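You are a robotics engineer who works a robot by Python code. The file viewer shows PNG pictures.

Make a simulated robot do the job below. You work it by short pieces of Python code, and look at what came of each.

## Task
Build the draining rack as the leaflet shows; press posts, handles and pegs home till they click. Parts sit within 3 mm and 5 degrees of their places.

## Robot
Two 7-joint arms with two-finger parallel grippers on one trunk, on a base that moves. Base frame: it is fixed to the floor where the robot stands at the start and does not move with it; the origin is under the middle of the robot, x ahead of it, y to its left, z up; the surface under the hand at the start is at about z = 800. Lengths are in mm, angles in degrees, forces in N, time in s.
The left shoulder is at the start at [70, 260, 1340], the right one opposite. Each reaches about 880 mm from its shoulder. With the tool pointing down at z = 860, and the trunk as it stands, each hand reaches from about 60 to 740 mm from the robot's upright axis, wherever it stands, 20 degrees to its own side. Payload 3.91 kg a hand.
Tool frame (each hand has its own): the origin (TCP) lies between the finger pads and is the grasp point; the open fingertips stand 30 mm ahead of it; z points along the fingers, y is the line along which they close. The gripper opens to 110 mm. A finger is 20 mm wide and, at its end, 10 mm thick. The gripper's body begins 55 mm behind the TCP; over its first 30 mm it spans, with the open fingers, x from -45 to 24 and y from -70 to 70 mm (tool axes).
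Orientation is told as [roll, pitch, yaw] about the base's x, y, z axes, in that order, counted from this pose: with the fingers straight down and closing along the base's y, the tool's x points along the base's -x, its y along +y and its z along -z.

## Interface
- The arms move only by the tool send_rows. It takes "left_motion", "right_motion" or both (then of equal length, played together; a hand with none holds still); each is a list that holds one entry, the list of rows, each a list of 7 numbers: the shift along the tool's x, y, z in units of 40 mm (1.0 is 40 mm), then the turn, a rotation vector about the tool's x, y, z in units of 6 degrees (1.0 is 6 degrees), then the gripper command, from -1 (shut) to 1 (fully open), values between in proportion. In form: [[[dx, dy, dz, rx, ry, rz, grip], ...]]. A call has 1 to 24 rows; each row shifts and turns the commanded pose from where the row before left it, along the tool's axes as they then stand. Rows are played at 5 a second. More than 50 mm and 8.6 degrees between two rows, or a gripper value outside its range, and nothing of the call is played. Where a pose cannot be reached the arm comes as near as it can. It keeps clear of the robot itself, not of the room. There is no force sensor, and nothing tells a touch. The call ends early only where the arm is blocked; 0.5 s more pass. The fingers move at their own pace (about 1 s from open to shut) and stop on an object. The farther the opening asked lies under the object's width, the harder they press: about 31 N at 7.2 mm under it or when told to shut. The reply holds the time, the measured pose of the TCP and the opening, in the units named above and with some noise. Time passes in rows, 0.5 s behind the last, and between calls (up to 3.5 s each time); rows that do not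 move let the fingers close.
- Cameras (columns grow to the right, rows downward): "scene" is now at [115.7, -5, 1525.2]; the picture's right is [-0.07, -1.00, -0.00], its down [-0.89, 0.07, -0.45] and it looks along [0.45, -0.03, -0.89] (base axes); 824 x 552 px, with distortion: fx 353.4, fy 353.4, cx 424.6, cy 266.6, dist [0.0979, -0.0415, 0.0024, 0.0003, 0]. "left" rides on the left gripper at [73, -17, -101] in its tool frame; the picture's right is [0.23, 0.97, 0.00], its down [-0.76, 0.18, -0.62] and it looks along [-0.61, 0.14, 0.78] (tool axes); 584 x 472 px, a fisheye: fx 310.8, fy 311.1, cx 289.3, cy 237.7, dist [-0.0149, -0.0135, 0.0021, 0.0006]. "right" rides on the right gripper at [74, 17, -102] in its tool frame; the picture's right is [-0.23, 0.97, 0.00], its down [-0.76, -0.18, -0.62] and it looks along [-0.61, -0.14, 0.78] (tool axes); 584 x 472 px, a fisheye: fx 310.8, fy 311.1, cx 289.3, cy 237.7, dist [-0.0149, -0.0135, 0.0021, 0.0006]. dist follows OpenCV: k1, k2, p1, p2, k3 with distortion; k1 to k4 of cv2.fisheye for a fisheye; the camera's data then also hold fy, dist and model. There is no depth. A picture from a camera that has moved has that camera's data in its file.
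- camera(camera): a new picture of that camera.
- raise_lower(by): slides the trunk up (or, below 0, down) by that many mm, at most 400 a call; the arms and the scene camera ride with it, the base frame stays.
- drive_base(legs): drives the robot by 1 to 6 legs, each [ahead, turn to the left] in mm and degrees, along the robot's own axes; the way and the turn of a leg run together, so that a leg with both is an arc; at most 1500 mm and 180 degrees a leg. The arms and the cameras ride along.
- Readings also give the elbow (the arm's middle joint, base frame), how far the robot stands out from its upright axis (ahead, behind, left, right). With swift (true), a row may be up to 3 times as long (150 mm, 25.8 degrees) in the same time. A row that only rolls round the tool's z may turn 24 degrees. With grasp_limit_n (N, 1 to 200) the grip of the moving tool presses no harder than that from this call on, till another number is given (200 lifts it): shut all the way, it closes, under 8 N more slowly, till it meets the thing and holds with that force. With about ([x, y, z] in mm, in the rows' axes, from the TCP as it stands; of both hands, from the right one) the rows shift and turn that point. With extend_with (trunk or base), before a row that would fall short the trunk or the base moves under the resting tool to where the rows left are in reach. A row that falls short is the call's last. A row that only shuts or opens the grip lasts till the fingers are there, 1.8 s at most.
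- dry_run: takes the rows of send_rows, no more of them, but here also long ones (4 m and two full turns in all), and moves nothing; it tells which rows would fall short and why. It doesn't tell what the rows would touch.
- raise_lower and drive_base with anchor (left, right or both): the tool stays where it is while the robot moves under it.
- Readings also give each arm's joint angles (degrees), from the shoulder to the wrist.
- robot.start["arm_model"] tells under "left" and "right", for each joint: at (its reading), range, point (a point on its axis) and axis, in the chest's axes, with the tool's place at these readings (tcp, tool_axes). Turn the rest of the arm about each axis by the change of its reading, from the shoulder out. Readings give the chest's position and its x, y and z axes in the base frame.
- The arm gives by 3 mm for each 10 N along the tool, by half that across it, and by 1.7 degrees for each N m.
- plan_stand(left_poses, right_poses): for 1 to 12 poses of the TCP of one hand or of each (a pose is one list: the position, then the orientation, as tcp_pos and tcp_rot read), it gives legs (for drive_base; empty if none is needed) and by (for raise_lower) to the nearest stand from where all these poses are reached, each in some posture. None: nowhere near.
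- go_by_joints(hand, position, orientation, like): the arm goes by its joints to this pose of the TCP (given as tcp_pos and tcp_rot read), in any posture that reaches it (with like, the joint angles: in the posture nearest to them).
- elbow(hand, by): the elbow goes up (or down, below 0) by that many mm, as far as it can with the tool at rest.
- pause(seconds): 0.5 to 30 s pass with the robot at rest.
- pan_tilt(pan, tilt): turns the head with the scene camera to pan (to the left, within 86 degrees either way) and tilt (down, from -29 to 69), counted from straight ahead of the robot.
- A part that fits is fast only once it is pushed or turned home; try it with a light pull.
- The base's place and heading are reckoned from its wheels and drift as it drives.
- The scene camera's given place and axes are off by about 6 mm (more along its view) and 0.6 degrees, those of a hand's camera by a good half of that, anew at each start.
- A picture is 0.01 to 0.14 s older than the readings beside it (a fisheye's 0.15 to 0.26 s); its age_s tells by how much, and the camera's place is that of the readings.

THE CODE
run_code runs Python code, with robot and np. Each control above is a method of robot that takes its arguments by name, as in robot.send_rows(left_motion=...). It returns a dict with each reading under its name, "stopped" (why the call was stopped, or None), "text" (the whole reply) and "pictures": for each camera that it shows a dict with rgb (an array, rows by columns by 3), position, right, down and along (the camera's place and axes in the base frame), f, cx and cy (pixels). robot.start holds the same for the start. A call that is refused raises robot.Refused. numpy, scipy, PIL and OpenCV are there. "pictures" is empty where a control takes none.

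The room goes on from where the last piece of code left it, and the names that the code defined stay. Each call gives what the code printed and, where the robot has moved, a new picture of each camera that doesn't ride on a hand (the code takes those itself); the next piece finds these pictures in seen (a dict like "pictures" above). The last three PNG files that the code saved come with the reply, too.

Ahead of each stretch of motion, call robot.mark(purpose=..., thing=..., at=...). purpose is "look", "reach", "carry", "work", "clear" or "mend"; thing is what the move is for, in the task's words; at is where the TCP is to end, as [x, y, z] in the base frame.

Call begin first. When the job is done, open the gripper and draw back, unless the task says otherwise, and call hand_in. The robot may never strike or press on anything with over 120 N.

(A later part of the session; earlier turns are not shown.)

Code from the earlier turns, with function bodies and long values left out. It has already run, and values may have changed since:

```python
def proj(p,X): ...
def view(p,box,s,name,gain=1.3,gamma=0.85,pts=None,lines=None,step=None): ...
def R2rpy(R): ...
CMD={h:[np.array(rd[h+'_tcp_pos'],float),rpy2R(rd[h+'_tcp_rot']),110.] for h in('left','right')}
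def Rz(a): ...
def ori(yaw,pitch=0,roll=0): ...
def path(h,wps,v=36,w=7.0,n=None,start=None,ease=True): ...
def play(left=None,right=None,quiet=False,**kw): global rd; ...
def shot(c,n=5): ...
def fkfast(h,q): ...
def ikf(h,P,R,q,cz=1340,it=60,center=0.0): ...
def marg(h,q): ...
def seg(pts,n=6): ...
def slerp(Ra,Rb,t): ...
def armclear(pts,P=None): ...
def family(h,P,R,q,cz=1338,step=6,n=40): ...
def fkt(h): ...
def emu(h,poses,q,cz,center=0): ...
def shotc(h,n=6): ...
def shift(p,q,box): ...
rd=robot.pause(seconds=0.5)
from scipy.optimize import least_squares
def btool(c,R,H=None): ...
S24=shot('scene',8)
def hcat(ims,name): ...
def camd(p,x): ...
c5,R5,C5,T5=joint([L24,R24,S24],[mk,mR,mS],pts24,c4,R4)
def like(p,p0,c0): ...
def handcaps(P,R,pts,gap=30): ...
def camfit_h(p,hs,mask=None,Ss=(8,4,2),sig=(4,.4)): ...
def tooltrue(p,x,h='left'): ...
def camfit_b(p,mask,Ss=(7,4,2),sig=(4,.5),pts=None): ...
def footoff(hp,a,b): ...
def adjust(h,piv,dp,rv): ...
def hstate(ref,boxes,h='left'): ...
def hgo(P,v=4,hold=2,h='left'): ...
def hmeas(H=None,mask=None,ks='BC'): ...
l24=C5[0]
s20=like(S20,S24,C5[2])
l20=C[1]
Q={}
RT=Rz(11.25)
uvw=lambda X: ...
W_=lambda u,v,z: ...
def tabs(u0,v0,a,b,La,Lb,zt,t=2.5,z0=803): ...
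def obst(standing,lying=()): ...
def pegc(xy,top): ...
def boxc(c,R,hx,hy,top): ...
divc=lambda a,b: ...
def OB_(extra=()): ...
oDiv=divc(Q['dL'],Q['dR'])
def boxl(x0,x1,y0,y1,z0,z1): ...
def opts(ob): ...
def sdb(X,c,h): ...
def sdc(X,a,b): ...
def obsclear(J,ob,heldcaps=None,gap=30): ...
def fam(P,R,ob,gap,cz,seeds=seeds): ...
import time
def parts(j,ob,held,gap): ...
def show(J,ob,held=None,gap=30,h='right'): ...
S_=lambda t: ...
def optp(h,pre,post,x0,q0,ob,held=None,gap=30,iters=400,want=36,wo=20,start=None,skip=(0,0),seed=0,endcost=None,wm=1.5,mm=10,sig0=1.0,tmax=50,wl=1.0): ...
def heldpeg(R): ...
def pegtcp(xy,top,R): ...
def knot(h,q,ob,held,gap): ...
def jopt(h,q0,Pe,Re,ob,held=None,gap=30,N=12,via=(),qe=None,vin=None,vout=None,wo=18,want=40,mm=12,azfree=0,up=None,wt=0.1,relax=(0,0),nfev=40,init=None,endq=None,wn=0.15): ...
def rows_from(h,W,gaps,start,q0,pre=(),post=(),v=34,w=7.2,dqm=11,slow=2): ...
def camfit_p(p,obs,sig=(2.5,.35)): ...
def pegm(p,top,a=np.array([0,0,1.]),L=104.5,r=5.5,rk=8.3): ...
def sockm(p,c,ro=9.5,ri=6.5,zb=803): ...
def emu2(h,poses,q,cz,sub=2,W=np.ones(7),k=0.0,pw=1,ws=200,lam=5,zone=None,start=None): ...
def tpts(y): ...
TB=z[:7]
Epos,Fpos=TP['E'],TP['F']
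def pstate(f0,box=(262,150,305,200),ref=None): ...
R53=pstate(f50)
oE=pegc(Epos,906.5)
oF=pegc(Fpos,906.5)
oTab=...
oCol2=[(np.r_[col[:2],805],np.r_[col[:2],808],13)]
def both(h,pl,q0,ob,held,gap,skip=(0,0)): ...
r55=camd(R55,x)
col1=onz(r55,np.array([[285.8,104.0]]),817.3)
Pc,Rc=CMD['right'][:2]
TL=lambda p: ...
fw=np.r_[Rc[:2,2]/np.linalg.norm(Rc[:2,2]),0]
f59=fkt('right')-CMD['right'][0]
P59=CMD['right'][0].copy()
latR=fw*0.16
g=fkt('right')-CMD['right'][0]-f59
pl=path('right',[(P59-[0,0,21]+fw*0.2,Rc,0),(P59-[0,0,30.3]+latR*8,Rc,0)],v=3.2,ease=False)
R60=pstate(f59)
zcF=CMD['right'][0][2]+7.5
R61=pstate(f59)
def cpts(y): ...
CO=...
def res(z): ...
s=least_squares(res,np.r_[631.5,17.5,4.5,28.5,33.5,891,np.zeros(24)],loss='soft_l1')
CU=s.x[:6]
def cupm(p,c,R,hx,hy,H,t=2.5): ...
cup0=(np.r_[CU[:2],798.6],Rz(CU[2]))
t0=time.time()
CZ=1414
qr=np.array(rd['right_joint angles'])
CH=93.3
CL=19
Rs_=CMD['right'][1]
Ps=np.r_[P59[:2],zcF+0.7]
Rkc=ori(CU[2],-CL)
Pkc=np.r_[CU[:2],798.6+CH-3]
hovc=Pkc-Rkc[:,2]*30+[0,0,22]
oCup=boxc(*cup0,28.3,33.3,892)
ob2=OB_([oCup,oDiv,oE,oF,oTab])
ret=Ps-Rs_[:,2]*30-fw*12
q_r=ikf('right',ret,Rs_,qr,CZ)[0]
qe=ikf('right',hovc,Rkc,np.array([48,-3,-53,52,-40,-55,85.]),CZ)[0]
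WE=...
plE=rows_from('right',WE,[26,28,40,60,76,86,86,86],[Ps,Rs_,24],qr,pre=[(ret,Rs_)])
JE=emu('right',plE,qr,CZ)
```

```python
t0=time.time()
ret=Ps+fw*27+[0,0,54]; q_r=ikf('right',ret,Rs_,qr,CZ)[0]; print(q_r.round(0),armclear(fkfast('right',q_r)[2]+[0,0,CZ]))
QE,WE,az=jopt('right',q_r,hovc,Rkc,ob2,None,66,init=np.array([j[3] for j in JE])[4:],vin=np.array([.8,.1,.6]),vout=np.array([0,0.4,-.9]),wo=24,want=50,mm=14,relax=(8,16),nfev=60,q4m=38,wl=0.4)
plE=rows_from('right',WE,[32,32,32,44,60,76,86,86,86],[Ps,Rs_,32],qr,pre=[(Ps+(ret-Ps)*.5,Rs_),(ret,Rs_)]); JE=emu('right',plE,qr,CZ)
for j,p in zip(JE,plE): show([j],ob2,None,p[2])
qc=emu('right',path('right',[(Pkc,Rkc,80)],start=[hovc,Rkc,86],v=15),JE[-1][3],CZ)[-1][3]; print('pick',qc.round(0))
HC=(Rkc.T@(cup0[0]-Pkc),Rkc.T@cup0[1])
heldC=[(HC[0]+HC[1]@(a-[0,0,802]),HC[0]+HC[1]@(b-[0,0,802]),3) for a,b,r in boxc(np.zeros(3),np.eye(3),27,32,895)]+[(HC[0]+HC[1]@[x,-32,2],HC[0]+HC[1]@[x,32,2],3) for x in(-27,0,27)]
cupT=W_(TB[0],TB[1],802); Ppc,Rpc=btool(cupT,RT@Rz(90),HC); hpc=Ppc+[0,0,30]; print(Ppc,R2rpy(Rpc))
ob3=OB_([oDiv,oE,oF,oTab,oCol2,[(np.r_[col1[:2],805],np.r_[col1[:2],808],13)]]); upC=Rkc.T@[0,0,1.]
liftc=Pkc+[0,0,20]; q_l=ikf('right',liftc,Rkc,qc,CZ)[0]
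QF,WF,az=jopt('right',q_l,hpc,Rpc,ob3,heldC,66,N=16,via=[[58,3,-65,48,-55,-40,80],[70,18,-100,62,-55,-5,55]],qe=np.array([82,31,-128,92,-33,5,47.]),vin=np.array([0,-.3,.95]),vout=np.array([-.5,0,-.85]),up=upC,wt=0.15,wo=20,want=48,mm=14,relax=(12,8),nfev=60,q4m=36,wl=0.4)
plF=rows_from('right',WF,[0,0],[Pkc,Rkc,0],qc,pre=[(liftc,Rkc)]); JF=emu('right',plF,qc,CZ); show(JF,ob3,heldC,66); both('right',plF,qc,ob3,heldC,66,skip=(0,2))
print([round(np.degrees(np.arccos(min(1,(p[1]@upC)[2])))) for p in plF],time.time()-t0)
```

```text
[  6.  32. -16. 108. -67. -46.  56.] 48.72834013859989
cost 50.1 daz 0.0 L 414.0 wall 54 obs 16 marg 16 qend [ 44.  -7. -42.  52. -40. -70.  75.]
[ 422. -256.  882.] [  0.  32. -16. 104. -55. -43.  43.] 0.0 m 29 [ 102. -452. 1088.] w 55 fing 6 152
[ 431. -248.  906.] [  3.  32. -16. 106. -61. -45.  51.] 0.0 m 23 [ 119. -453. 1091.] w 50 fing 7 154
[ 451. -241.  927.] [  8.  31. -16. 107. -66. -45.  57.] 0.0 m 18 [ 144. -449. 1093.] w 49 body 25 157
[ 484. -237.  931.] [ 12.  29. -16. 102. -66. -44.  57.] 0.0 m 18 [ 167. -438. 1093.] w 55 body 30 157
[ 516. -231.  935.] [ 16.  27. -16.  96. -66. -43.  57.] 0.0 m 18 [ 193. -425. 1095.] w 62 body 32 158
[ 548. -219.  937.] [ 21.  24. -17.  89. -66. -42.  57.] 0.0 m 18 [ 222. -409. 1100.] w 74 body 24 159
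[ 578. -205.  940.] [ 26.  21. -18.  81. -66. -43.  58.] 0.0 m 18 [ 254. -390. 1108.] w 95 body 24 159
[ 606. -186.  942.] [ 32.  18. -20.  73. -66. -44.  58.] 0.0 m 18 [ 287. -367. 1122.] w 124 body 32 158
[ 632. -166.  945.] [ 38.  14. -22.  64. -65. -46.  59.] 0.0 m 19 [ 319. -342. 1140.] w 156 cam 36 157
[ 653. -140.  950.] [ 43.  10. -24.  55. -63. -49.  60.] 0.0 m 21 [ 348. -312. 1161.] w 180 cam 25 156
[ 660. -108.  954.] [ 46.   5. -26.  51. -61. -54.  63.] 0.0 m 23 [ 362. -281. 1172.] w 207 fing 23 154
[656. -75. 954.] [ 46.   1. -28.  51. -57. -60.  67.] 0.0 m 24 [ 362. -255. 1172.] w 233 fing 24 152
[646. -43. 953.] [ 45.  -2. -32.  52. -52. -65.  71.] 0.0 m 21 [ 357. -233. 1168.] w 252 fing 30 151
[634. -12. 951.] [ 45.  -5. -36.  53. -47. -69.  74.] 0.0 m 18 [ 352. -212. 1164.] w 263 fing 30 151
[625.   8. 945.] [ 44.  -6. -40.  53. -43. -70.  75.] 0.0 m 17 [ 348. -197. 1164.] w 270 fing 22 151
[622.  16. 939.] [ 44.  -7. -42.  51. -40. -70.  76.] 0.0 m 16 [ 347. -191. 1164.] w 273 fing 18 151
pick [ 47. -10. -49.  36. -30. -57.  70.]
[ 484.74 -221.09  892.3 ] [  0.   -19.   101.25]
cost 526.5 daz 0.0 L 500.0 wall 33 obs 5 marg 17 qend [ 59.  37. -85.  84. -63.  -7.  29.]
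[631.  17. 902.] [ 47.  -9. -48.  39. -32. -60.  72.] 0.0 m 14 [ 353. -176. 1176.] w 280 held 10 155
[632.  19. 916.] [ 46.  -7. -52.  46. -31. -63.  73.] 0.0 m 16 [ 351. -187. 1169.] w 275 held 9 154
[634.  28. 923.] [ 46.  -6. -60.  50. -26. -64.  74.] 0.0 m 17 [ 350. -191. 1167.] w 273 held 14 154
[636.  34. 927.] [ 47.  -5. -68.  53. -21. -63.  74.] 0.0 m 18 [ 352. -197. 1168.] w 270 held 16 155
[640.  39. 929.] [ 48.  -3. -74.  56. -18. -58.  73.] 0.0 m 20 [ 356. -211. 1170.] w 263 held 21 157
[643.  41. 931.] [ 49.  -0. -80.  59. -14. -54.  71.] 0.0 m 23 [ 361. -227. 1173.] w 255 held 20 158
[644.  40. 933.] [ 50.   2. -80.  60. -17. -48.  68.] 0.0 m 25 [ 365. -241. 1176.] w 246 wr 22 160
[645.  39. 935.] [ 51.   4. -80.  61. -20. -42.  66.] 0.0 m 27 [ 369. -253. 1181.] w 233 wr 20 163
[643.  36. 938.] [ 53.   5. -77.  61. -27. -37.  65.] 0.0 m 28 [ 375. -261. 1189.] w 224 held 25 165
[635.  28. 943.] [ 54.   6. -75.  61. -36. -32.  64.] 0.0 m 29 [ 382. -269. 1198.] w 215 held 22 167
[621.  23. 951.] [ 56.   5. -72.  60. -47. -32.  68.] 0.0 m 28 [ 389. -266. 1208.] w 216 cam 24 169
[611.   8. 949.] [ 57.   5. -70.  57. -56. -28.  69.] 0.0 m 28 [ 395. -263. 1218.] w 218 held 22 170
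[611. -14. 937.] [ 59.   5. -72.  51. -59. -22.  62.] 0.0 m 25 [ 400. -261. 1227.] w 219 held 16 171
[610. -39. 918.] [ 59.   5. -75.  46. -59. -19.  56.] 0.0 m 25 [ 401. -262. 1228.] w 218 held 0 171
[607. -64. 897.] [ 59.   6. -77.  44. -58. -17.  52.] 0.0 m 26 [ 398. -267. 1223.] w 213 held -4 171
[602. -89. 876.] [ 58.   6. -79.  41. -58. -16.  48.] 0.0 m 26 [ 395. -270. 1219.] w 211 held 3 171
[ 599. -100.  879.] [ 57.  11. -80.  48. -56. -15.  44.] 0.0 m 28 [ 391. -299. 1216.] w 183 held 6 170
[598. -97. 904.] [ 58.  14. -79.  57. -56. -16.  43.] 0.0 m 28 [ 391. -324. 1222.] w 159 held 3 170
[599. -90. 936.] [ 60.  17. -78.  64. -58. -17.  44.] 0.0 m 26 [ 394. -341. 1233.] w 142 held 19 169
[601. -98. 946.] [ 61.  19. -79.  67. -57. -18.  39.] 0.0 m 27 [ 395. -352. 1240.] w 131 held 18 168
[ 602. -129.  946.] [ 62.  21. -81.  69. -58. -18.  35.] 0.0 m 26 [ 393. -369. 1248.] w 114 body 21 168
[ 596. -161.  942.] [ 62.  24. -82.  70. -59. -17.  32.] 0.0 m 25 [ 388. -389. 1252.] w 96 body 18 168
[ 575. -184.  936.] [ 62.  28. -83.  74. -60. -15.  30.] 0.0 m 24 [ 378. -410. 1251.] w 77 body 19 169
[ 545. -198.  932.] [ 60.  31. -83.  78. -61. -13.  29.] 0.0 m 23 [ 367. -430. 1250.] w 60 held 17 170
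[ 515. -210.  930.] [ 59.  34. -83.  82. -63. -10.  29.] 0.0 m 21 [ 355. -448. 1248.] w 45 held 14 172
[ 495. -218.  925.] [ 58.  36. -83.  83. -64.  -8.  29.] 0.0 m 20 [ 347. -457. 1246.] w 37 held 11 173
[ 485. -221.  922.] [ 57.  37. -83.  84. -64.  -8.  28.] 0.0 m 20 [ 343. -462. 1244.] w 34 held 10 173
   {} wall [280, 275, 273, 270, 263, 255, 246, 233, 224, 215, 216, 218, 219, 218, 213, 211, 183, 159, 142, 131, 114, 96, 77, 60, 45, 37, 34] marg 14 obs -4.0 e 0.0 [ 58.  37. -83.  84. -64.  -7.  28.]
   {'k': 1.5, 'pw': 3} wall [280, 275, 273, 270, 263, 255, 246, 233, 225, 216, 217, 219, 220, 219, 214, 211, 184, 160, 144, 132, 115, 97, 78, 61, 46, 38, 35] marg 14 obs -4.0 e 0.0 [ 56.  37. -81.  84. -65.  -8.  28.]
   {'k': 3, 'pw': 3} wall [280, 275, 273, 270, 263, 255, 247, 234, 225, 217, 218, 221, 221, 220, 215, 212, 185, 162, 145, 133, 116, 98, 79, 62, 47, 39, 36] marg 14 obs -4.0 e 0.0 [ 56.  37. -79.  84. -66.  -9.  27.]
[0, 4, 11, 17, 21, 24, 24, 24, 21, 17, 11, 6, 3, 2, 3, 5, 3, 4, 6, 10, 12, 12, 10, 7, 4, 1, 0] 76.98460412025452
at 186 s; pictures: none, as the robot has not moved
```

```python
t0=time.time()
_parts1=parts
def parts(j,ob,held,gap):
    D=_parts1(j,ob,held,gap)
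    if held: D['hz']=min((j[0]+j[1]@c[i])[2]-c[2] for c in held for i in(0,1))-HZ
    return D
HZ=800
def cinit(h,wps,start,q0,N):
    pl=path(h,wps,start=start,n=N,ease=False); return np.array([j[3] for j in emu2(h,pl,q0,CZ,sub=3)])
heldC=[(HC[0]+HC[1]@np.array(a,float),HC[0]+HC[1]@np.array(b,float),r) for a,b,r in [((sx*25,sy*30,4),(sx*25,sy*30,89),5) for sx in(-1,1) for sy in(-1,1)]+[((x,-29,4),(x,29,4),4) for x in(-24,0,24)]+[((-24,y,4),(24,y,4),4) for y in(-29,29)]+[((0,0,27),(0,0,66),28)]]
S_=lambda t:slerp(Rkc,Rpc,t)
ini=cinit('right',[([632,0,940],S_(.2),0),([625,-70,955],S_(.6),0),([605,-165,950],S_(.95),0),([545,-222,945],Rpc,0),(hpc,Rpc,0)],[liftc,Rkc,0],q_l,14); print(ini[-1].round(0))
QF,WF,az=jopt('right',q_l,hpc,Rpc,ob3,heldC,66,init=ini,vin=np.array([0,-.3,.95]),vout=np.array([-.6,0,-.8]),up=upC,wt=0.2,wo=19,want=48,mm=14,relax=(14,9),nfev=50,q4m=36,wl=0.4)
plF=rows_from('right',WF,[0,0],[Pkc,Rkc,0],qc,pre=[(liftc,Rkc)]); JF=emu('right',plF,qc,CZ); show(JF,ob3,heldC,66); both('right',plF,qc,ob3,heldC,66,skip=(1,2))
print([round(np.degrees(np.arccos(min(1,(p[1]@upC)[2])))) for p in plF],time.time()-t0)
```

```text
[ 42.  31. -50.  79. -83. -22.  19.]
cost 84.2 daz -0.0 L 337.0 wall 53 obs 12 marg 6 qend [ 46.  34. -59.  81. -78. -18.  21.]
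[631.  17. 902.] [ 47.  -9. -48.  40. -32. -60.  72.] 0.0 m 14 [ 353. -176. 1176.] w 280 held 10 155
[631.  17. 909.] [ 46.  -8. -49.  43. -34. -60.  71.] 0.0 m 15 [ 353. -186. 1172.] w 275 held 12 155
[631.  17. 909.] [ 46.  -6. -51.  46. -35. -57.  68.] 0.0 m 17 [ 352. -199. 1168.] w 269 held 14 155
[631.  18. 910.] [ 46.  -4. -53.  48. -37. -53.  64.] 0.0 m 19 [ 354. -210. 1167.] w 263 held 17 155
[630.  19. 915.] [ 46.  -2. -54.  51. -40. -50.  61.] 0.0 m 21 [ 355. -221. 1167.] w 258 held 19 156
[628.  18. 921.] [ 47.  -1. -54.  52. -43. -47.  58.] 0.0 m 22 [ 359. -230. 1169.] w 253 cam 19 156
[624.  15. 927.] [ 48.   1. -54.  54. -47. -44.  55.] 0.0 m 24 [ 362. -241. 1172.] w 246 cam 19 157
[619.   8. 934.] [ 48.   3. -54.  56. -51. -41.  52.] 0.0 m 26 [ 365. -254. 1176.] w 233 cam 19 157
[614.  -3. 941.] [ 49.   5. -54.  57. -56. -38.  49.] 0.0 m 28 [ 370. -266. 1181.] w 220 held 20 158
[609. -19. 949.] [ 51.   7. -55.  58. -61. -35.  45.] 0.0 m 23 [ 375. -278. 1189.] w 207 held 18 159
[606. -38. 954.] [ 53.   8. -55.  58. -66. -32.  41.] 0.0 m 18 [ 381. -289. 1199.] w 195 fing 19 160
[605. -61. 953.] [ 54.  10. -56.  56. -69. -28.  35.] 0.0 m 15 [ 387. -300. 1209.] w 184 held 19 161
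[607. -92. 944.] [ 56.  12. -58.  52. -70. -24.  26.] 0.0 m 14 [ 390. -312. 1216.] w 172 held 20 162
[ 606. -124.  938.] [ 56.  15. -60.  52. -70. -21.  19.] 0.0 m 14 [ 387. -331. 1218.] w 153 held 24 163
[ 595. -155.  935.] [ 54.  20. -60.  58. -70. -20.  14.] 0.0 m 14 [ 376. -362. 1214.] w 124 held 21 163
[ 573. -179.  933.] [ 51.  25. -59.  66. -70. -20.  13.] 0.0 m 14 [ 357. -396. 1206.] w 95 held 23 164
[ 546. -197.  929.] [ 49.  29. -58.  73. -72. -20.  15.] 0.0 m 12 [ 338. -421. 1199.] w 75 held 16 164
[ 516. -210.  926.] [ 47.  32. -58.  77. -75. -19.  17.] 0.0 m 9 [ 326. -436. 1196.] w 62 held 12 164
[ 495. -218.  923.] [ 46.  33. -58.  80. -77. -19.  20.] 0.0 m 7 [ 319. -443. 1194.] w 57 held 12 165
[ 485. -221.  922.] [ 45.  33. -58.  81. -78. -18.  21.] 0.0 m 6 [ 316. -447. 1193.] w 54 held 12 165
   {} wall [280, 275, 269, 263, 258, 253, 246, 233, 220, 207, 195, 184, 172, 153, 125, 96, 75, 62, 57, 54] marg 6 obs 12.0 e 0.0 [ 45.  33. -58.  81. -78. -18.  21.]
   {'k': 1.5, 'pw': 3} wall [280, 275, 269, 263, 258, 253, 247, 234, 221, 207, 195, 184, 171, 153, 124, 95, 73, 60, 54, 51] marg 7 obs 12.0 e 0.0 [ 47.  34. -61.  81. -77. -17.  22.]
   {'k': 3, 'pw': 3} wall [280, 275, 269, 264, 258, 253, 247, 234, 221, 208, 195, 184, 171, 152, 123, 94, 72, 58, 52, 48] marg 9 obs 12.0 e 0.0 [ 48.  35. -64.  82. -75. -16.  22.]
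[0, 1, 3, 5, 6, 7, 7, 7, 7, 6, 5, 4, 3, 4, 6, 8, 7, 4, 1, 0] 28.99070167541504
at 186 s; pictures: none, as the robot has not moved
```

```python
t0=time.time(); CL=26
Rkc=ori(CU[2],-CL); Pkc=np.r_[CU[:2],798.6+CH-3]; hovc=Pkc-Rkc[:,2]*18+[0,0,36]
QE,WE,az=jopt('right',q_r,hovc,Rkc,ob2,None,66,init=QE,vin=np.array([.8,.1,.6]),vout=np.array([0,0.5,-.85]),wo=24,want=50,mm=14,relax=(8,16),nfev=40,q4m=38,wl=0.4)
plE=rows_from('right',WE,[32,32,32,44,60,76,86,86,86],[Ps,Rs_,32],qr,pre=[(Ps+(ret-Ps)*.5,Rs_),(ret,Rs_)]); JE=emu('right',plE,qr,CZ)
for j,p in zip(JE,plE): show([j],ob2,None,p[2])
Jc=emu('right',path('right',[(Pkc,Rkc,80)],start=[hovc,Rkc,86],v=15),JE[-1][3],CZ); qc=Jc[-1][3]; show(Jc[-1:],OB_([oDiv]),None,84)
HC=(Rkc.T@(cup0[0]-Pkc),Rkc.T@cup0[1])
def heldcup(HC): return [(HC[0]+HC[1]@np.array(a,float),HC[0]+HC[1]@np.array(b,float),r) for a,b,r in [((sx*25,sy*30,4),(sx*25,sy*30,89),5) for sx in(-1,1) for sy in(-1,1)]+[((x,-29,4),(x,29,4),4) for x in(-24,0,24)]+[((-24,y,4),(24,y,4),4) for y in(-29,29)]+[((0,0,27),(0,0,66),28)]]
heldC=heldcup(HC); Ppc,Rpc=btool(cupT,RT@Rz(90),HC); hpc=Ppc+[0,0,30]; upC=Rkc.T@[0,0,1.]
liftc=Pkc+[0,0,20]; q_l=ikf('right',liftc,Rkc,qc,CZ)[0]
QF,WF,az=jopt('right',q_l,hpc,Rpc,ob3,heldC,66,init=QF,vin=np.array([0,-.3,.95]),vout=np.array([-.6,0,-.8]),up=upC,wt=0.2,wo=19,want=45,mm=14,relax=(14,9),nfev=50,q4m=36,wl=0.4)
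plF=rows_from('right',WF,[0,0],[Pkc,Rkc,0],qc,pre=[(liftc,Rkc)]); JF=emu('right',plF,qc,CZ); show(JF,ob3,heldC,66); both('right',plF,qc,ob3,heldC,66,skip=(1,2))
print([round(np.degrees(np.arccos(min(1,(p[1]@upC)[2])))) for p in plF],time.time()-t0)
```

```text
cost 49.0 daz 0.0 L 399.0 wall 53 obs 18 marg 14 qend [ 43.  -4. -51.  59. -34. -68.  78.]
[ 422. -256.  881.] [  0.  32. -16. 103. -55. -43.  43.] 0.0 m 29 [ 101. -452. 1088.] w 55 fing 6 152
[ 430. -249.  904.] [  3.  32. -16. 106. -61. -45.  50.] 0.0 m 23 [ 117. -453. 1090.] w 51 fing 7 154
[ 447. -241.  926.] [  8.  31. -17. 107. -67. -46.  57.] 0.0 m 17 [ 143. -450. 1094.] w 48 fing 24 157
[ 478. -238.  930.] [ 12.  30. -17. 102. -68. -44.  57.] 0.0 m 16 [ 171. -441. 1096.] w 52 body 29 158
[ 509. -232.  933.] [ 17.  28. -18.  95. -69. -42.  57.] 0.0 m 15 [ 199. -430. 1100.] w 57 body 32 159
[ 539. -223.  935.] [ 22.  26. -19.  88. -70. -42.  57.] 0.0 m 14 [ 229. -415. 1106.] w 68 body 24 159
[ 567. -208.  937.] [ 28.  23. -20.  81. -70. -42.  56.] 0.0 m 14 [ 259. -397. 1115.] w 89 body 24 159
[ 592. -189.  939.] [ 33.  19. -22.  73. -70. -42.  56.] 0.0 m 14 [ 290. -375. 1127.] w 117 body 25 158
[ 614. -167.  941.] [ 38.  16. -24.  64. -70. -43.  56.] 0.0 m 14 [ 320. -350. 1143.] w 148 body 35 158
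[ 634. -143.  946.] [ 44.  11. -26.  55. -69. -45.  57.] 0.0 m 15 [ 349. -322. 1164.] w 170 cam 31 157
[ 648. -115.  951.] [ 48.   7. -28.  47. -67. -48.  58.] 0.0 m 17 [ 370. -291. 1184.] w 196 cam 24 155
[651. -84. 953.] [ 50.   3. -29.  45. -64. -53.  62.] 0.0 m 20 [ 376. -263. 1190.] w 222 fing 22 154
[646. -53. 953.] [ 48.  -0. -32.  48. -59. -58.  67.] 0.0 m 23 [ 370. -242. 1182.] w 243 fing 25 153
[637. -23. 952.] [ 46.  -2. -36.  53. -53. -63.  72.] 0.0 m 21 [ 358. -227. 1170.] w 255 fing 32 153
[629.   1. 950.] [ 44.  -3. -43.  57. -44. -67.  75.] 0.0 m 20 [ 348. -217. 1159.] w 260 fing 27 153
[625.  12. 945.] [ 43.  -4. -48.  59. -37. -67.  77.] 0.0 m 19 [ 343. -214. 1155.] w 262 fing 22 154
[624.  17. 941.] [ 43.  -4. -51.  59. -34. -68.  78.] 0.0 m 19 [ 342. -212. 1154.] w 263 cam 19 155
[631.  17. 889.] [ 45.  -6. -58.  45. -25. -56.  75.] 0.0 m 17 [ 344. -193. 1161.] w 272 fing 12 159
cost 51.5 daz -0.0 L 322.0 wall 43 obs 12 marg 11 qend [ 46.  36. -62.  79. -73.  -9.  17.]
[631.  17. 902.] [ 45.  -5. -56.  48. -27. -59.  76.] 0.0 m 18 [ 345. -199. 1160.] w 269 held 10 158
[631.  17. 909.] [ 45.  -4. -56.  51. -30. -58.  74.] 0.0 m 19 [ 347. -207. 1160.] w 265 held 12 158
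[631.  17. 909.] [ 45.  -3. -57.  51. -33. -54.  71.] 0.0 m 20 [ 350. -216. 1161.] w 260 held 15 158
[631.  18. 911.] [ 46.  -2. -57.  52. -36. -50.  68.] 0.0 m 21 [ 353. -224. 1164.] w 257 wr 18 159
[631.  18. 915.] [ 47.  -0. -58.  52. -39. -46.  64.] 0.0 m 23 [ 357. -231. 1168.] w 253 cam 19 159
[629.  16. 918.] [ 48.   1. -58.  53. -42. -42.  60.] 0.0 m 24 [ 361. -240. 1171.] w 247 cam 19 160
[625.  13. 923.] [ 49.   2. -58.  54. -46. -39.  57.] 0.0 m 25 [ 365. -250. 1175.] w 237 cam 19 161
[621.   7. 928.] [ 50.   4. -58.  54. -50. -35.  53.] 0.0 m 27 [ 370. -259. 1181.] w 227 held 19 162
[617.  -0. 933.] [ 51.   5. -59.  54. -53. -31.  49.] 0.0 m 28 [ 375. -267. 1188.] w 218 held 20 163
[614. -11. 940.] [ 53.   6. -59.  54. -57. -27.  45.] 0.0 m 27 [ 381. -275. 1197.] w 209 held 19 164
[610. -27. 947.] [ 54.   8. -60.  53. -62. -23.  41.] 0.0 m 22 [ 387. -285. 1207.] w 198 held 20 166
[606. -53. 952.] [ 56.  10. -61.  53. -66. -19.  35.] 0.0 m 18 [ 391. -302. 1216.] w 181 held 19 167
[603. -85. 951.] [ 57.  14. -62.  54. -68. -16.  30.] 0.0 m 16 [ 390. -323. 1220.] w 160 held 27 168
[ 598. -117.  947.] [ 56.  17. -62.  56. -69. -14.  25.] 0.0 m 15 [ 385. -346. 1222.] w 138 body 31 169
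[ 587. -148.  944.] [ 55.  21. -63.  59. -69. -12.  20.] 0.0 m 15 [ 376. -372. 1220.] w 115 body 23 170
[ 569. -174.  939.] [ 53.  26. -62.  64. -70. -10.  18.] 0.0 m 14 [ 362. -399. 1215.] w 91 body 20 171
[ 543. -193.  933.] [ 51.  30. -62.  69. -71. -10.  17.] 0.0 m 13 [ 345. -423. 1209.] w 71 held 13 171
[ 515. -209.  927.] [ 48.  33. -61.  74. -72.  -9.  17.] 0.0 m 12 [ 329. -443. 1205.] w 56 held 15 171
[ 495. -217.  924.] [ 47.  35. -61.  77. -73.  -9.  17.] 0.0 m 11 [ 318. -454. 1202.] w 47 held 12 172
[ 485. -221.  922.] [ 46.  36. -61.  79. -73.  -9.  17.] 0.0 m 11 [ 313. -459. 1201.] w 43 held 12 172
   {} wall [269, 265, 260, 257, 253, 247, 237, 227, 218, 209, 198, 181, 160, 138, 115, 91, 71, 56, 47, 43] marg 11 obs 12.0 e 0.0 [ 46.  36. -61.  79. -73.  -9.  17.]
   {'k': 1.5, 'pw': 3} wall [269, 265, 260, 257, 253, 248, 238, 228, 219, 209, 198, 181, 160, 138, 115, 91, 70, 54, 45, 40] marg 12 obs 12.0 e 0.0 [ 47.  36. -64.  79. -72.  -8.  18.]
   {'k': 3, 'pw': 3} wall [269, 265, 261, 257, 253, 248, 238, 229, 219, 210, 199, 182, 161, 138, 114, 90, 69, 53, 43, 38] marg 14 obs 12.0 e 0.0 [ 48.  37. -66.  80. -70.  -7.  19.]
[0, 0, 1, 1, 1, 2, 2, 2, 2, 1, 1, 0, 1, 2, 3, 3, 3, 2, 1, 0] 34.8104133605957
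at 186 s; pictures: none, as the robot has not moved
```

```python
print({k:round(v) for k,v in parts(Jc[-1],OB_([oDiv]),None,84).items()})
play(right=[[Ps,Rs_,0]],quiet=True)
robot.mark(purpose='clear',thing='peg',at=ret.round(1).tolist())
play(right=[[Ps,Rs_,32]],quiet=True)
robot.mark(purpose='reach',thing='cup',at=Pkc.round(1).tolist())
play(right=plE+[plE[-1]]*2)
print('pred',JE[-1][3].round(0),'fk-cmd',fkt('right')-CMD['right'][0])
R62=shotc('right',8); S62=shot('scene',8)
DV=lambda p:[proj(p,seg([Q['dL']-[0,0,95],Q['dL'],Q['dR'],Q['dR']-[0,0,95]],10))]
view(R62,(60,0,540,330),3,'a.png',lines=cupm(R62,*cup0,CU[3],CU[4],CH)+DV(R62))
s62=like(S62,S24,C5[2]); view(s62,(480,240,570,340),10,'b.png',gain=1.6,lines=pegm(s62,np.r_[Epos[:2],906.5])+pegm(s62,np.r_[Fpos[:2],906.5]))
```

```text
{'fing': 12, 'body': 41, 'servo': 66, 'cam': 30, 'fl': 57, 'wr': 19, 'table': 40}
right [624.41  18.59 939.97] [  0.05 -25.8    4.28] gap 85.9 err [ 0.81  2.05 -1.11] [0.03 0.2  0.04] q [43.3, -3.9, -50.6, 58.4, -34.1, -67.6, 78.3] elb [342.9, -211.1, 1155.2]
 t 191.0 chest [0.2, -0.1, 1413.4] stopped None
pred [ 43.  -4. -51.  59. -34. -68.  78.] fk-cmd [-0.14  1.51 -0.43]
at 191 s; pictures: scene, a.png, b.png
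```

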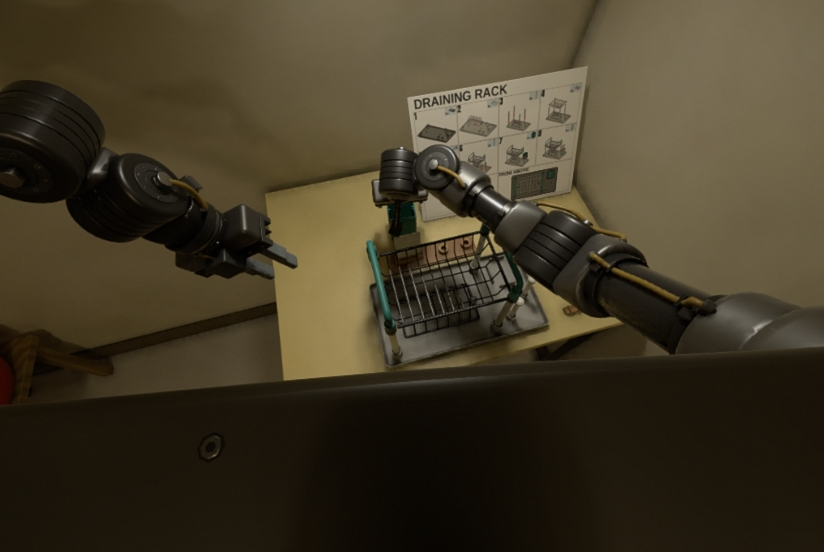

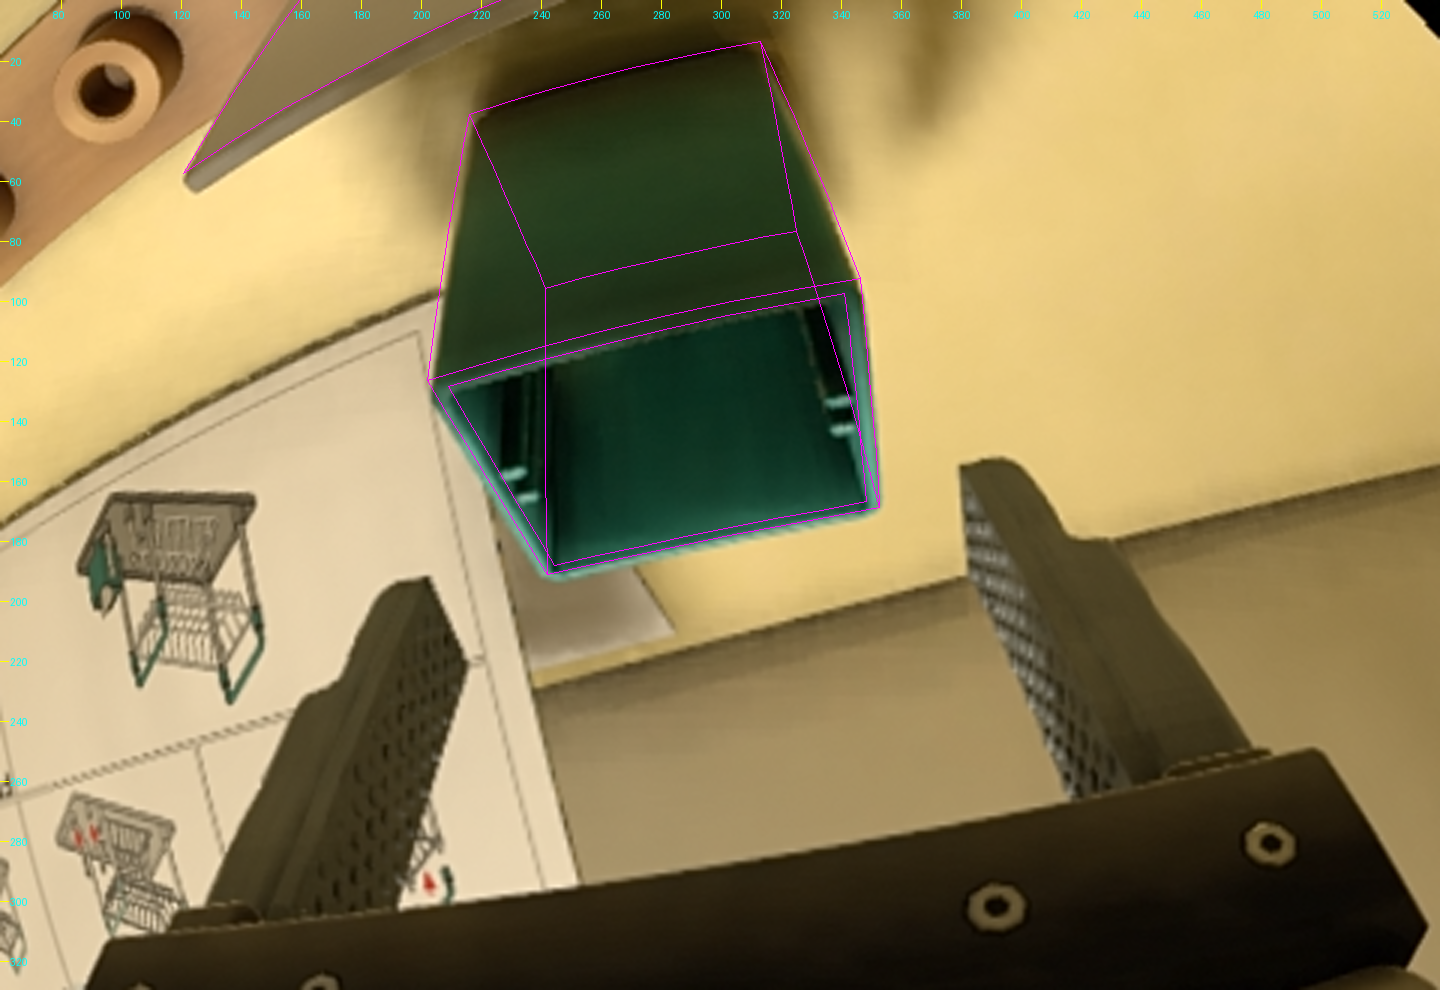

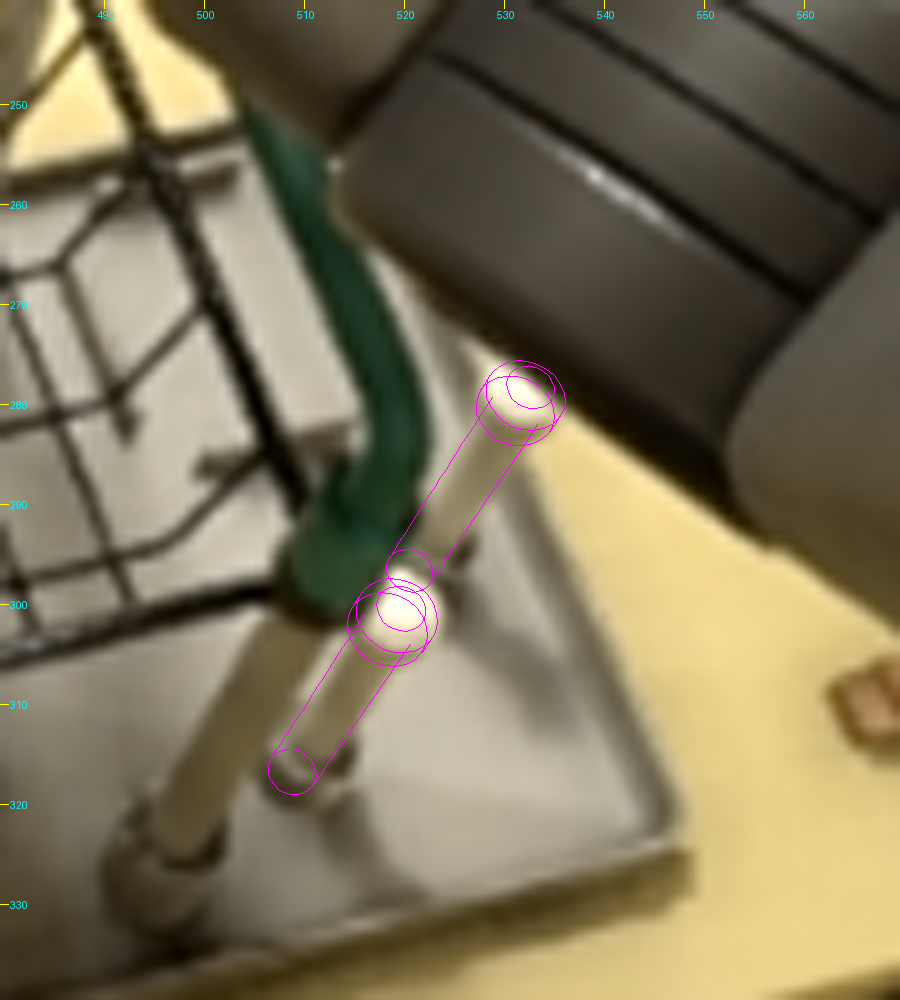

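```python
view(R62,(195,5,365,200),7.5,'a.png',gain=1.9,gamma=0.7)
```

```text
at 191 s; pictures: a.png
```

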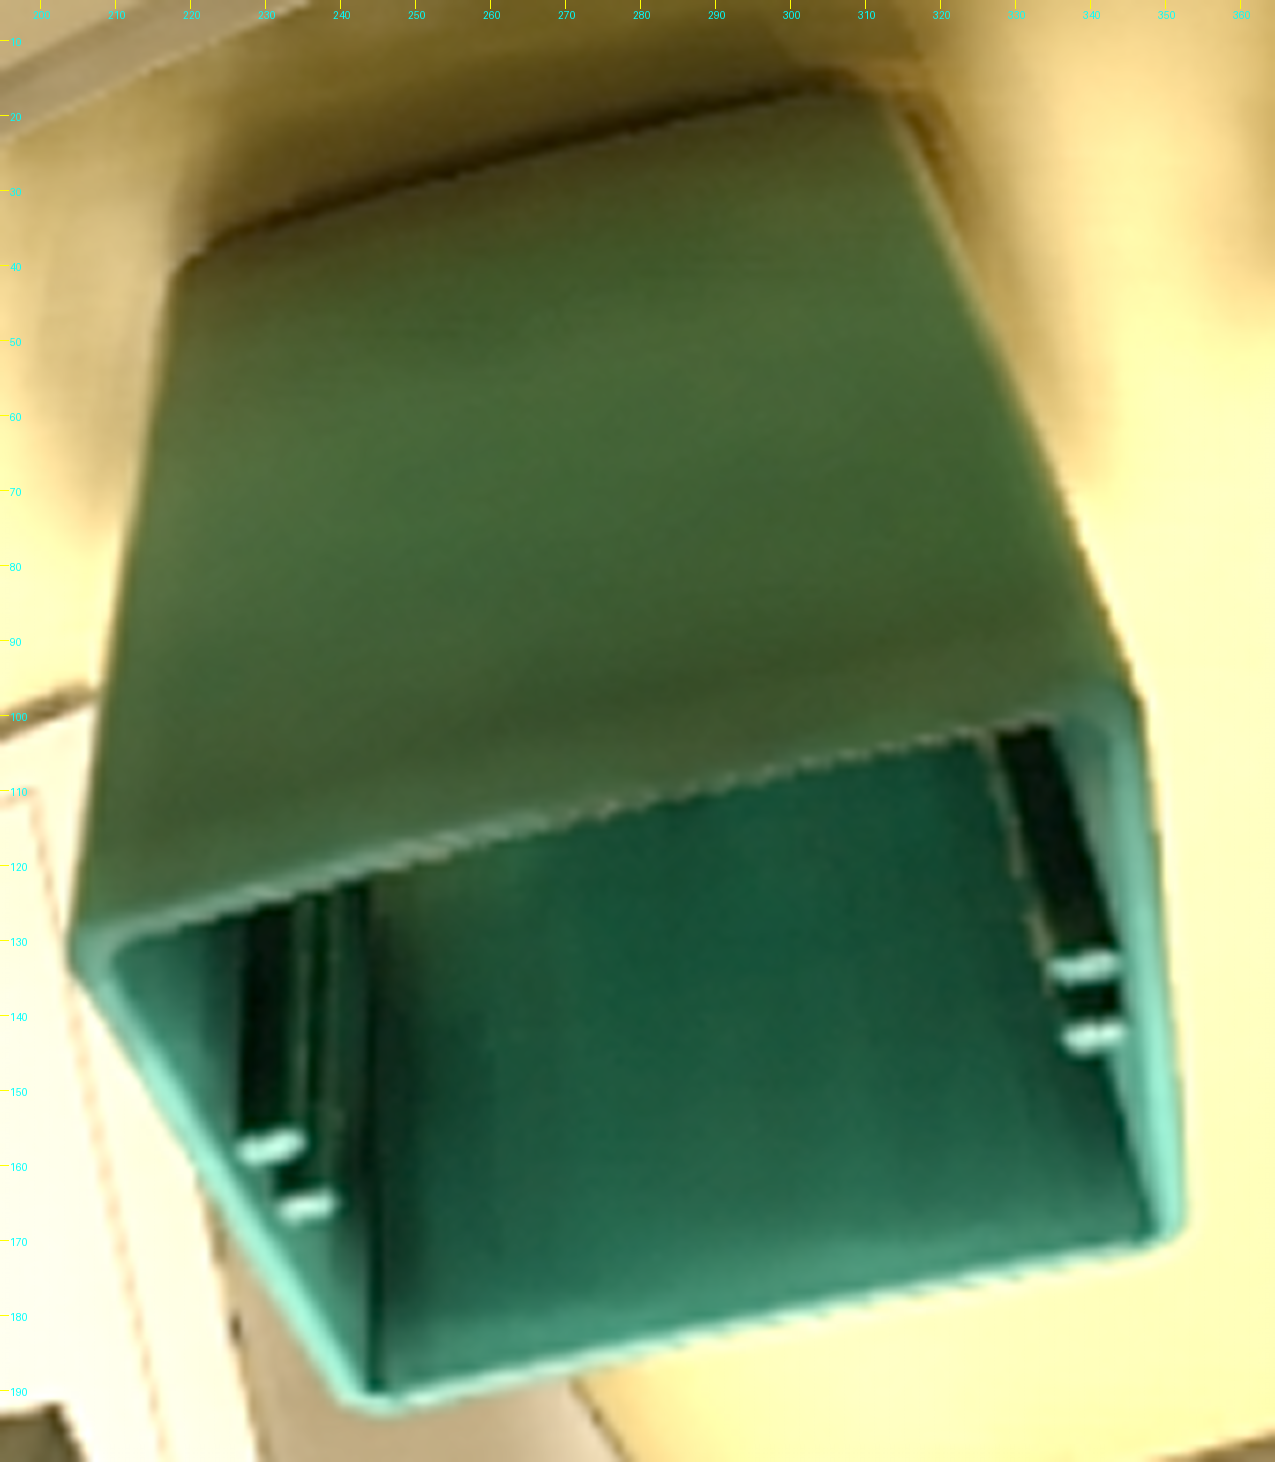

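```python
S70=like(shot('scene',8),S24,C5[2]); R63=shotc('right',6)
view(S70,(300,120,760,420),2.5,'a.png',lines=cupm(S70,cup0,Rz(CU[2]),CU[3],CU[4],CH)+TL(S70)+DV(S70))
view(R63,(0,0,584,472),2,'b.png',lines=cupm(R63,cup0,Rz(CU[2]),CU[3],CU[4],CH))
print(cup0,CU)
for a in plF: print(a[0].round(0), R2rpy(a[1]).round(0), a[2])
```

```text
Traceback (most recent call last):
  File "code181", line 2, in <module>
    view(S70,(300,120,760,420),2.5,'a.png',lines=cupm(S70,cup0,Rz(CU[2]),CU[3],CU[4],CH)+TL(S70)+DV(S70))
                                                 ~~~~^^^^^^^^^^^^^^^^^^^^^^^^^^^^^^^^^^^
  File "code173", line 17, in cupm
    return [proj(p,l@R.T+c) for l in L]
                   ~~~~~^~
ValueError: setting an array element with a sequence. The requested array has an inhomogeneous shape after 2 dimensions. The detected shape was (2, 3) + inhomogeneous part.
at 191 s; pictures: none, as the robot has not moved
```

```python
print(cup0,CU)
view(S70,(300,120,760,420),2.5,'a.png',lines=cupm(S70,cup0[0],cup0[1],CU[3],CU[4],CH)+TL(S70)+DV(S70))
view(R63,(0,0,584,472),2,'b.png',lines=cupm(R63,cup0[0],cup0[1],CU[3],CU[4],CH))
for a in plF: print(a[0].round(0), np.round(R2rpy(a[1]),0), a[2])
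```

```text
(array([631.47,  17.13, 798.6 ]), array([[ 1.  , -0.07,  0.  ],
       [ 0.07,  1.  ,  0.  ],
       [ 0.  ,  0.  ,  1.  ]])) [631.47  17.13   4.27  28.3   33.24 892.59]
[631.  17. 902.] [  0. -26.   4.] 0.0
[631.  17. 909.] [ -0. -26.   8.] 0.0
[631.  17. 909.] [ -0. -27.  15.] 0.0
[631.  18. 911.] [ -0. -27.  22.] 0.0
[631.  18. 915.] [  0. -27.  29.] 0.0
[629.  16. 918.] [  0. -28.  36.] 0.0
[625.  13. 923.] [  0. -28.  43.] 0.0
[621.   7. 928.] [  0. -28.  50.] 0.0
[617.  -0. 933.] [  0. -28.  57.] 0.0
[614. -11. 940.] [  0. -27.  64.] 0.0
[610. -27. 947.] [  0. -27.  70.] 0.0
[606. -53. 952.] [  0. -26.  77.] 0.0
[603. -85. 951.] [ -1. -25.  83.] 0.0
[ 598. -117.  947.] [ -2. -25.  88.] 0.0
[ 587. -148.  944.] [ -3. -25.  92.] 0.0
[ 569. -174.  939.] [ -3. -25.  96.] 0.0
[ 543. -193.  933.] [ -3. -26.  98.] 0.0
[ 515. -209.  927.] [ -2. -26. 100.] 0.0
[ 495. -217.  924.] [ -1. -26. 101.] 0.0
[ 485. -221.  922.] [ -0. -26. 101.] 0.0
at 191 s; pictures: a.png, b.png
```

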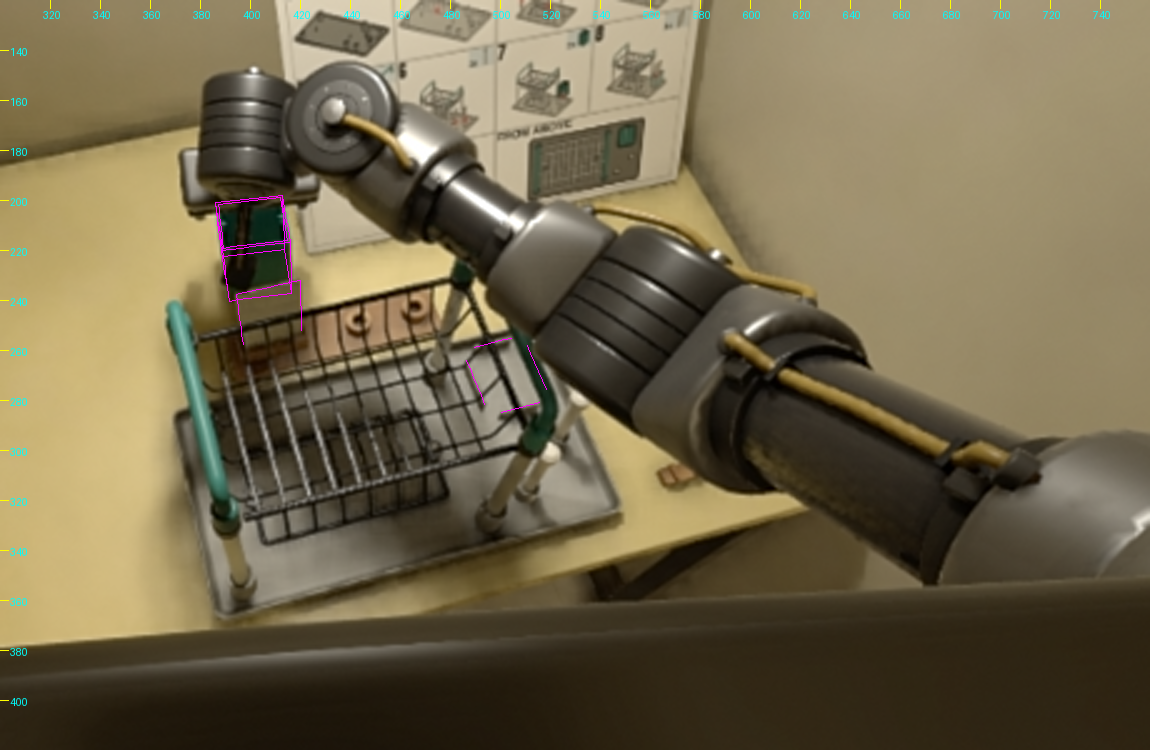

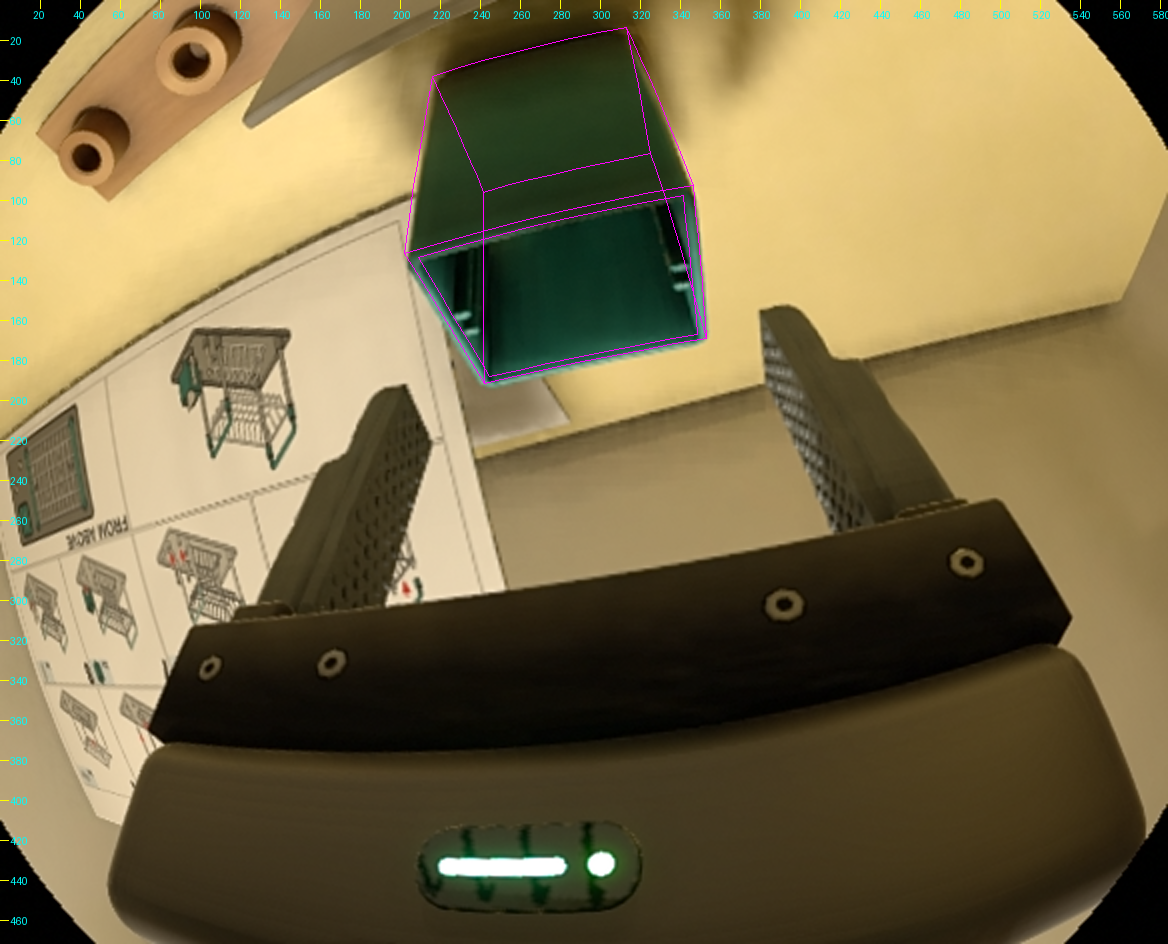

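```python
robot.mark(purpose='reach',thing='cup',at=[float(x) for x in Pkc])
pl=path('right',[(Pkc,Rkc,80)],v=15)
print([a[0].round(0) for a in pl])
both('right',pl,np.array(rd['right_joint angles']),ob3,None,80)
play(right=pl+[pl[-1]])
R64=shotc('right',6)
view(R64,(100,0,480,330),3,'b.png',lines=cupm(R64,cup0[0],cup0[1],CU[3],CU[4],CH))
```

```text
[array([624.,  17., 936.]), array([626.,  17., 926.]), array([628.,  17., 914.]), array([630.,  17., 901.]), array([631.,  17., 893.]), array([631.,  17., 889.])]
   {} wall [263, 264, 266, 269, 271, 272] marg 17 obs 12.0 e 0.0 [ 45.  -6. -58.  45. -25. -56.  75.]
   {'k': 1.5, 'pw': 3} wall [263, 264, 266, 269, 271, 272] marg 17 obs 12.0 e 0.0 [ 45.  -6. -58.  45. -25. -56.  74.]
   {'k': 3, 'pw': 3} wall [263, 264, 266, 269, 271, 272] marg 17 obs 12.0 e 0.0 [ 44.  -6. -57.  45. -24. -56.  74.]
right [630.14  18.78 888.44] [ -0.14 -26.23   4.24] gap 79.2 err [-1.32  1.65 -0.46] [-0.11 -0.24 -0.09] q [44.5, -6.4, -57.8, 45.0, -24.2, -56.5, 74.2] elb [344.5, -192.9, 1161.0]
 t 193.1 chest [0.2, -0.2, 1413.4] stopped None
at 193 s; pictures: scene, b.png
```

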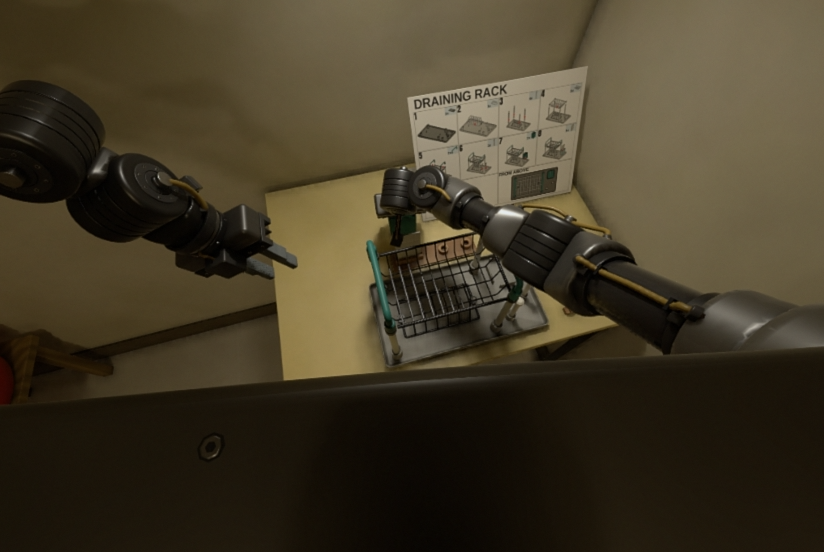

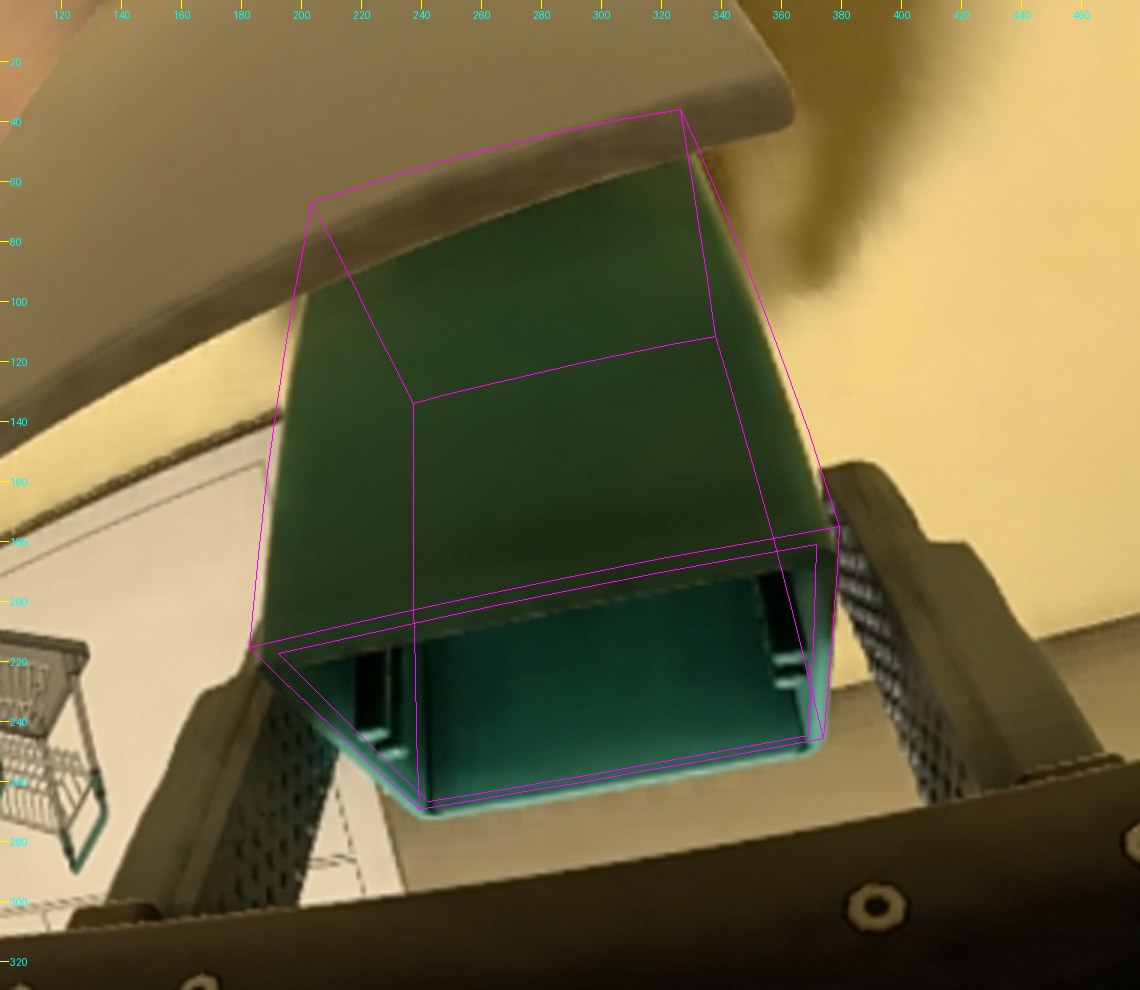

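```python
play(right=[[Pkc,Rkc,0]]); 
R65=shotc('right',8); print(rd['right_finger_gap'], fkt('right')-CMD['right'][0])
view(R65,(150,30,420,300),4,'b.png',gain=1.8,lines=cupm(R65,cup0[0],cup0[1],CU[3],CU[4],CH))
view(R65,(150,30,420,300),4,'a.png',gain=2.2)
```

```text
right [630.34  18.53 888.45] [ -0.15 -26.23   4.22] gap 67.5 err [-1.12  1.4  -0.45] [-0.12 -0.24 -0.12] q [44.5, -6.4, -57.8, 44.9, -24.2, -56.5, 74.2] elb [344.5, -192.9, 1161.0]
 t 194.1 chest [-0.0, -0.5, 1413.4] stopped None
67.5 [-0.65  0.83 -1.08]
at 194 s; pictures: scene, b.png, a.png
```

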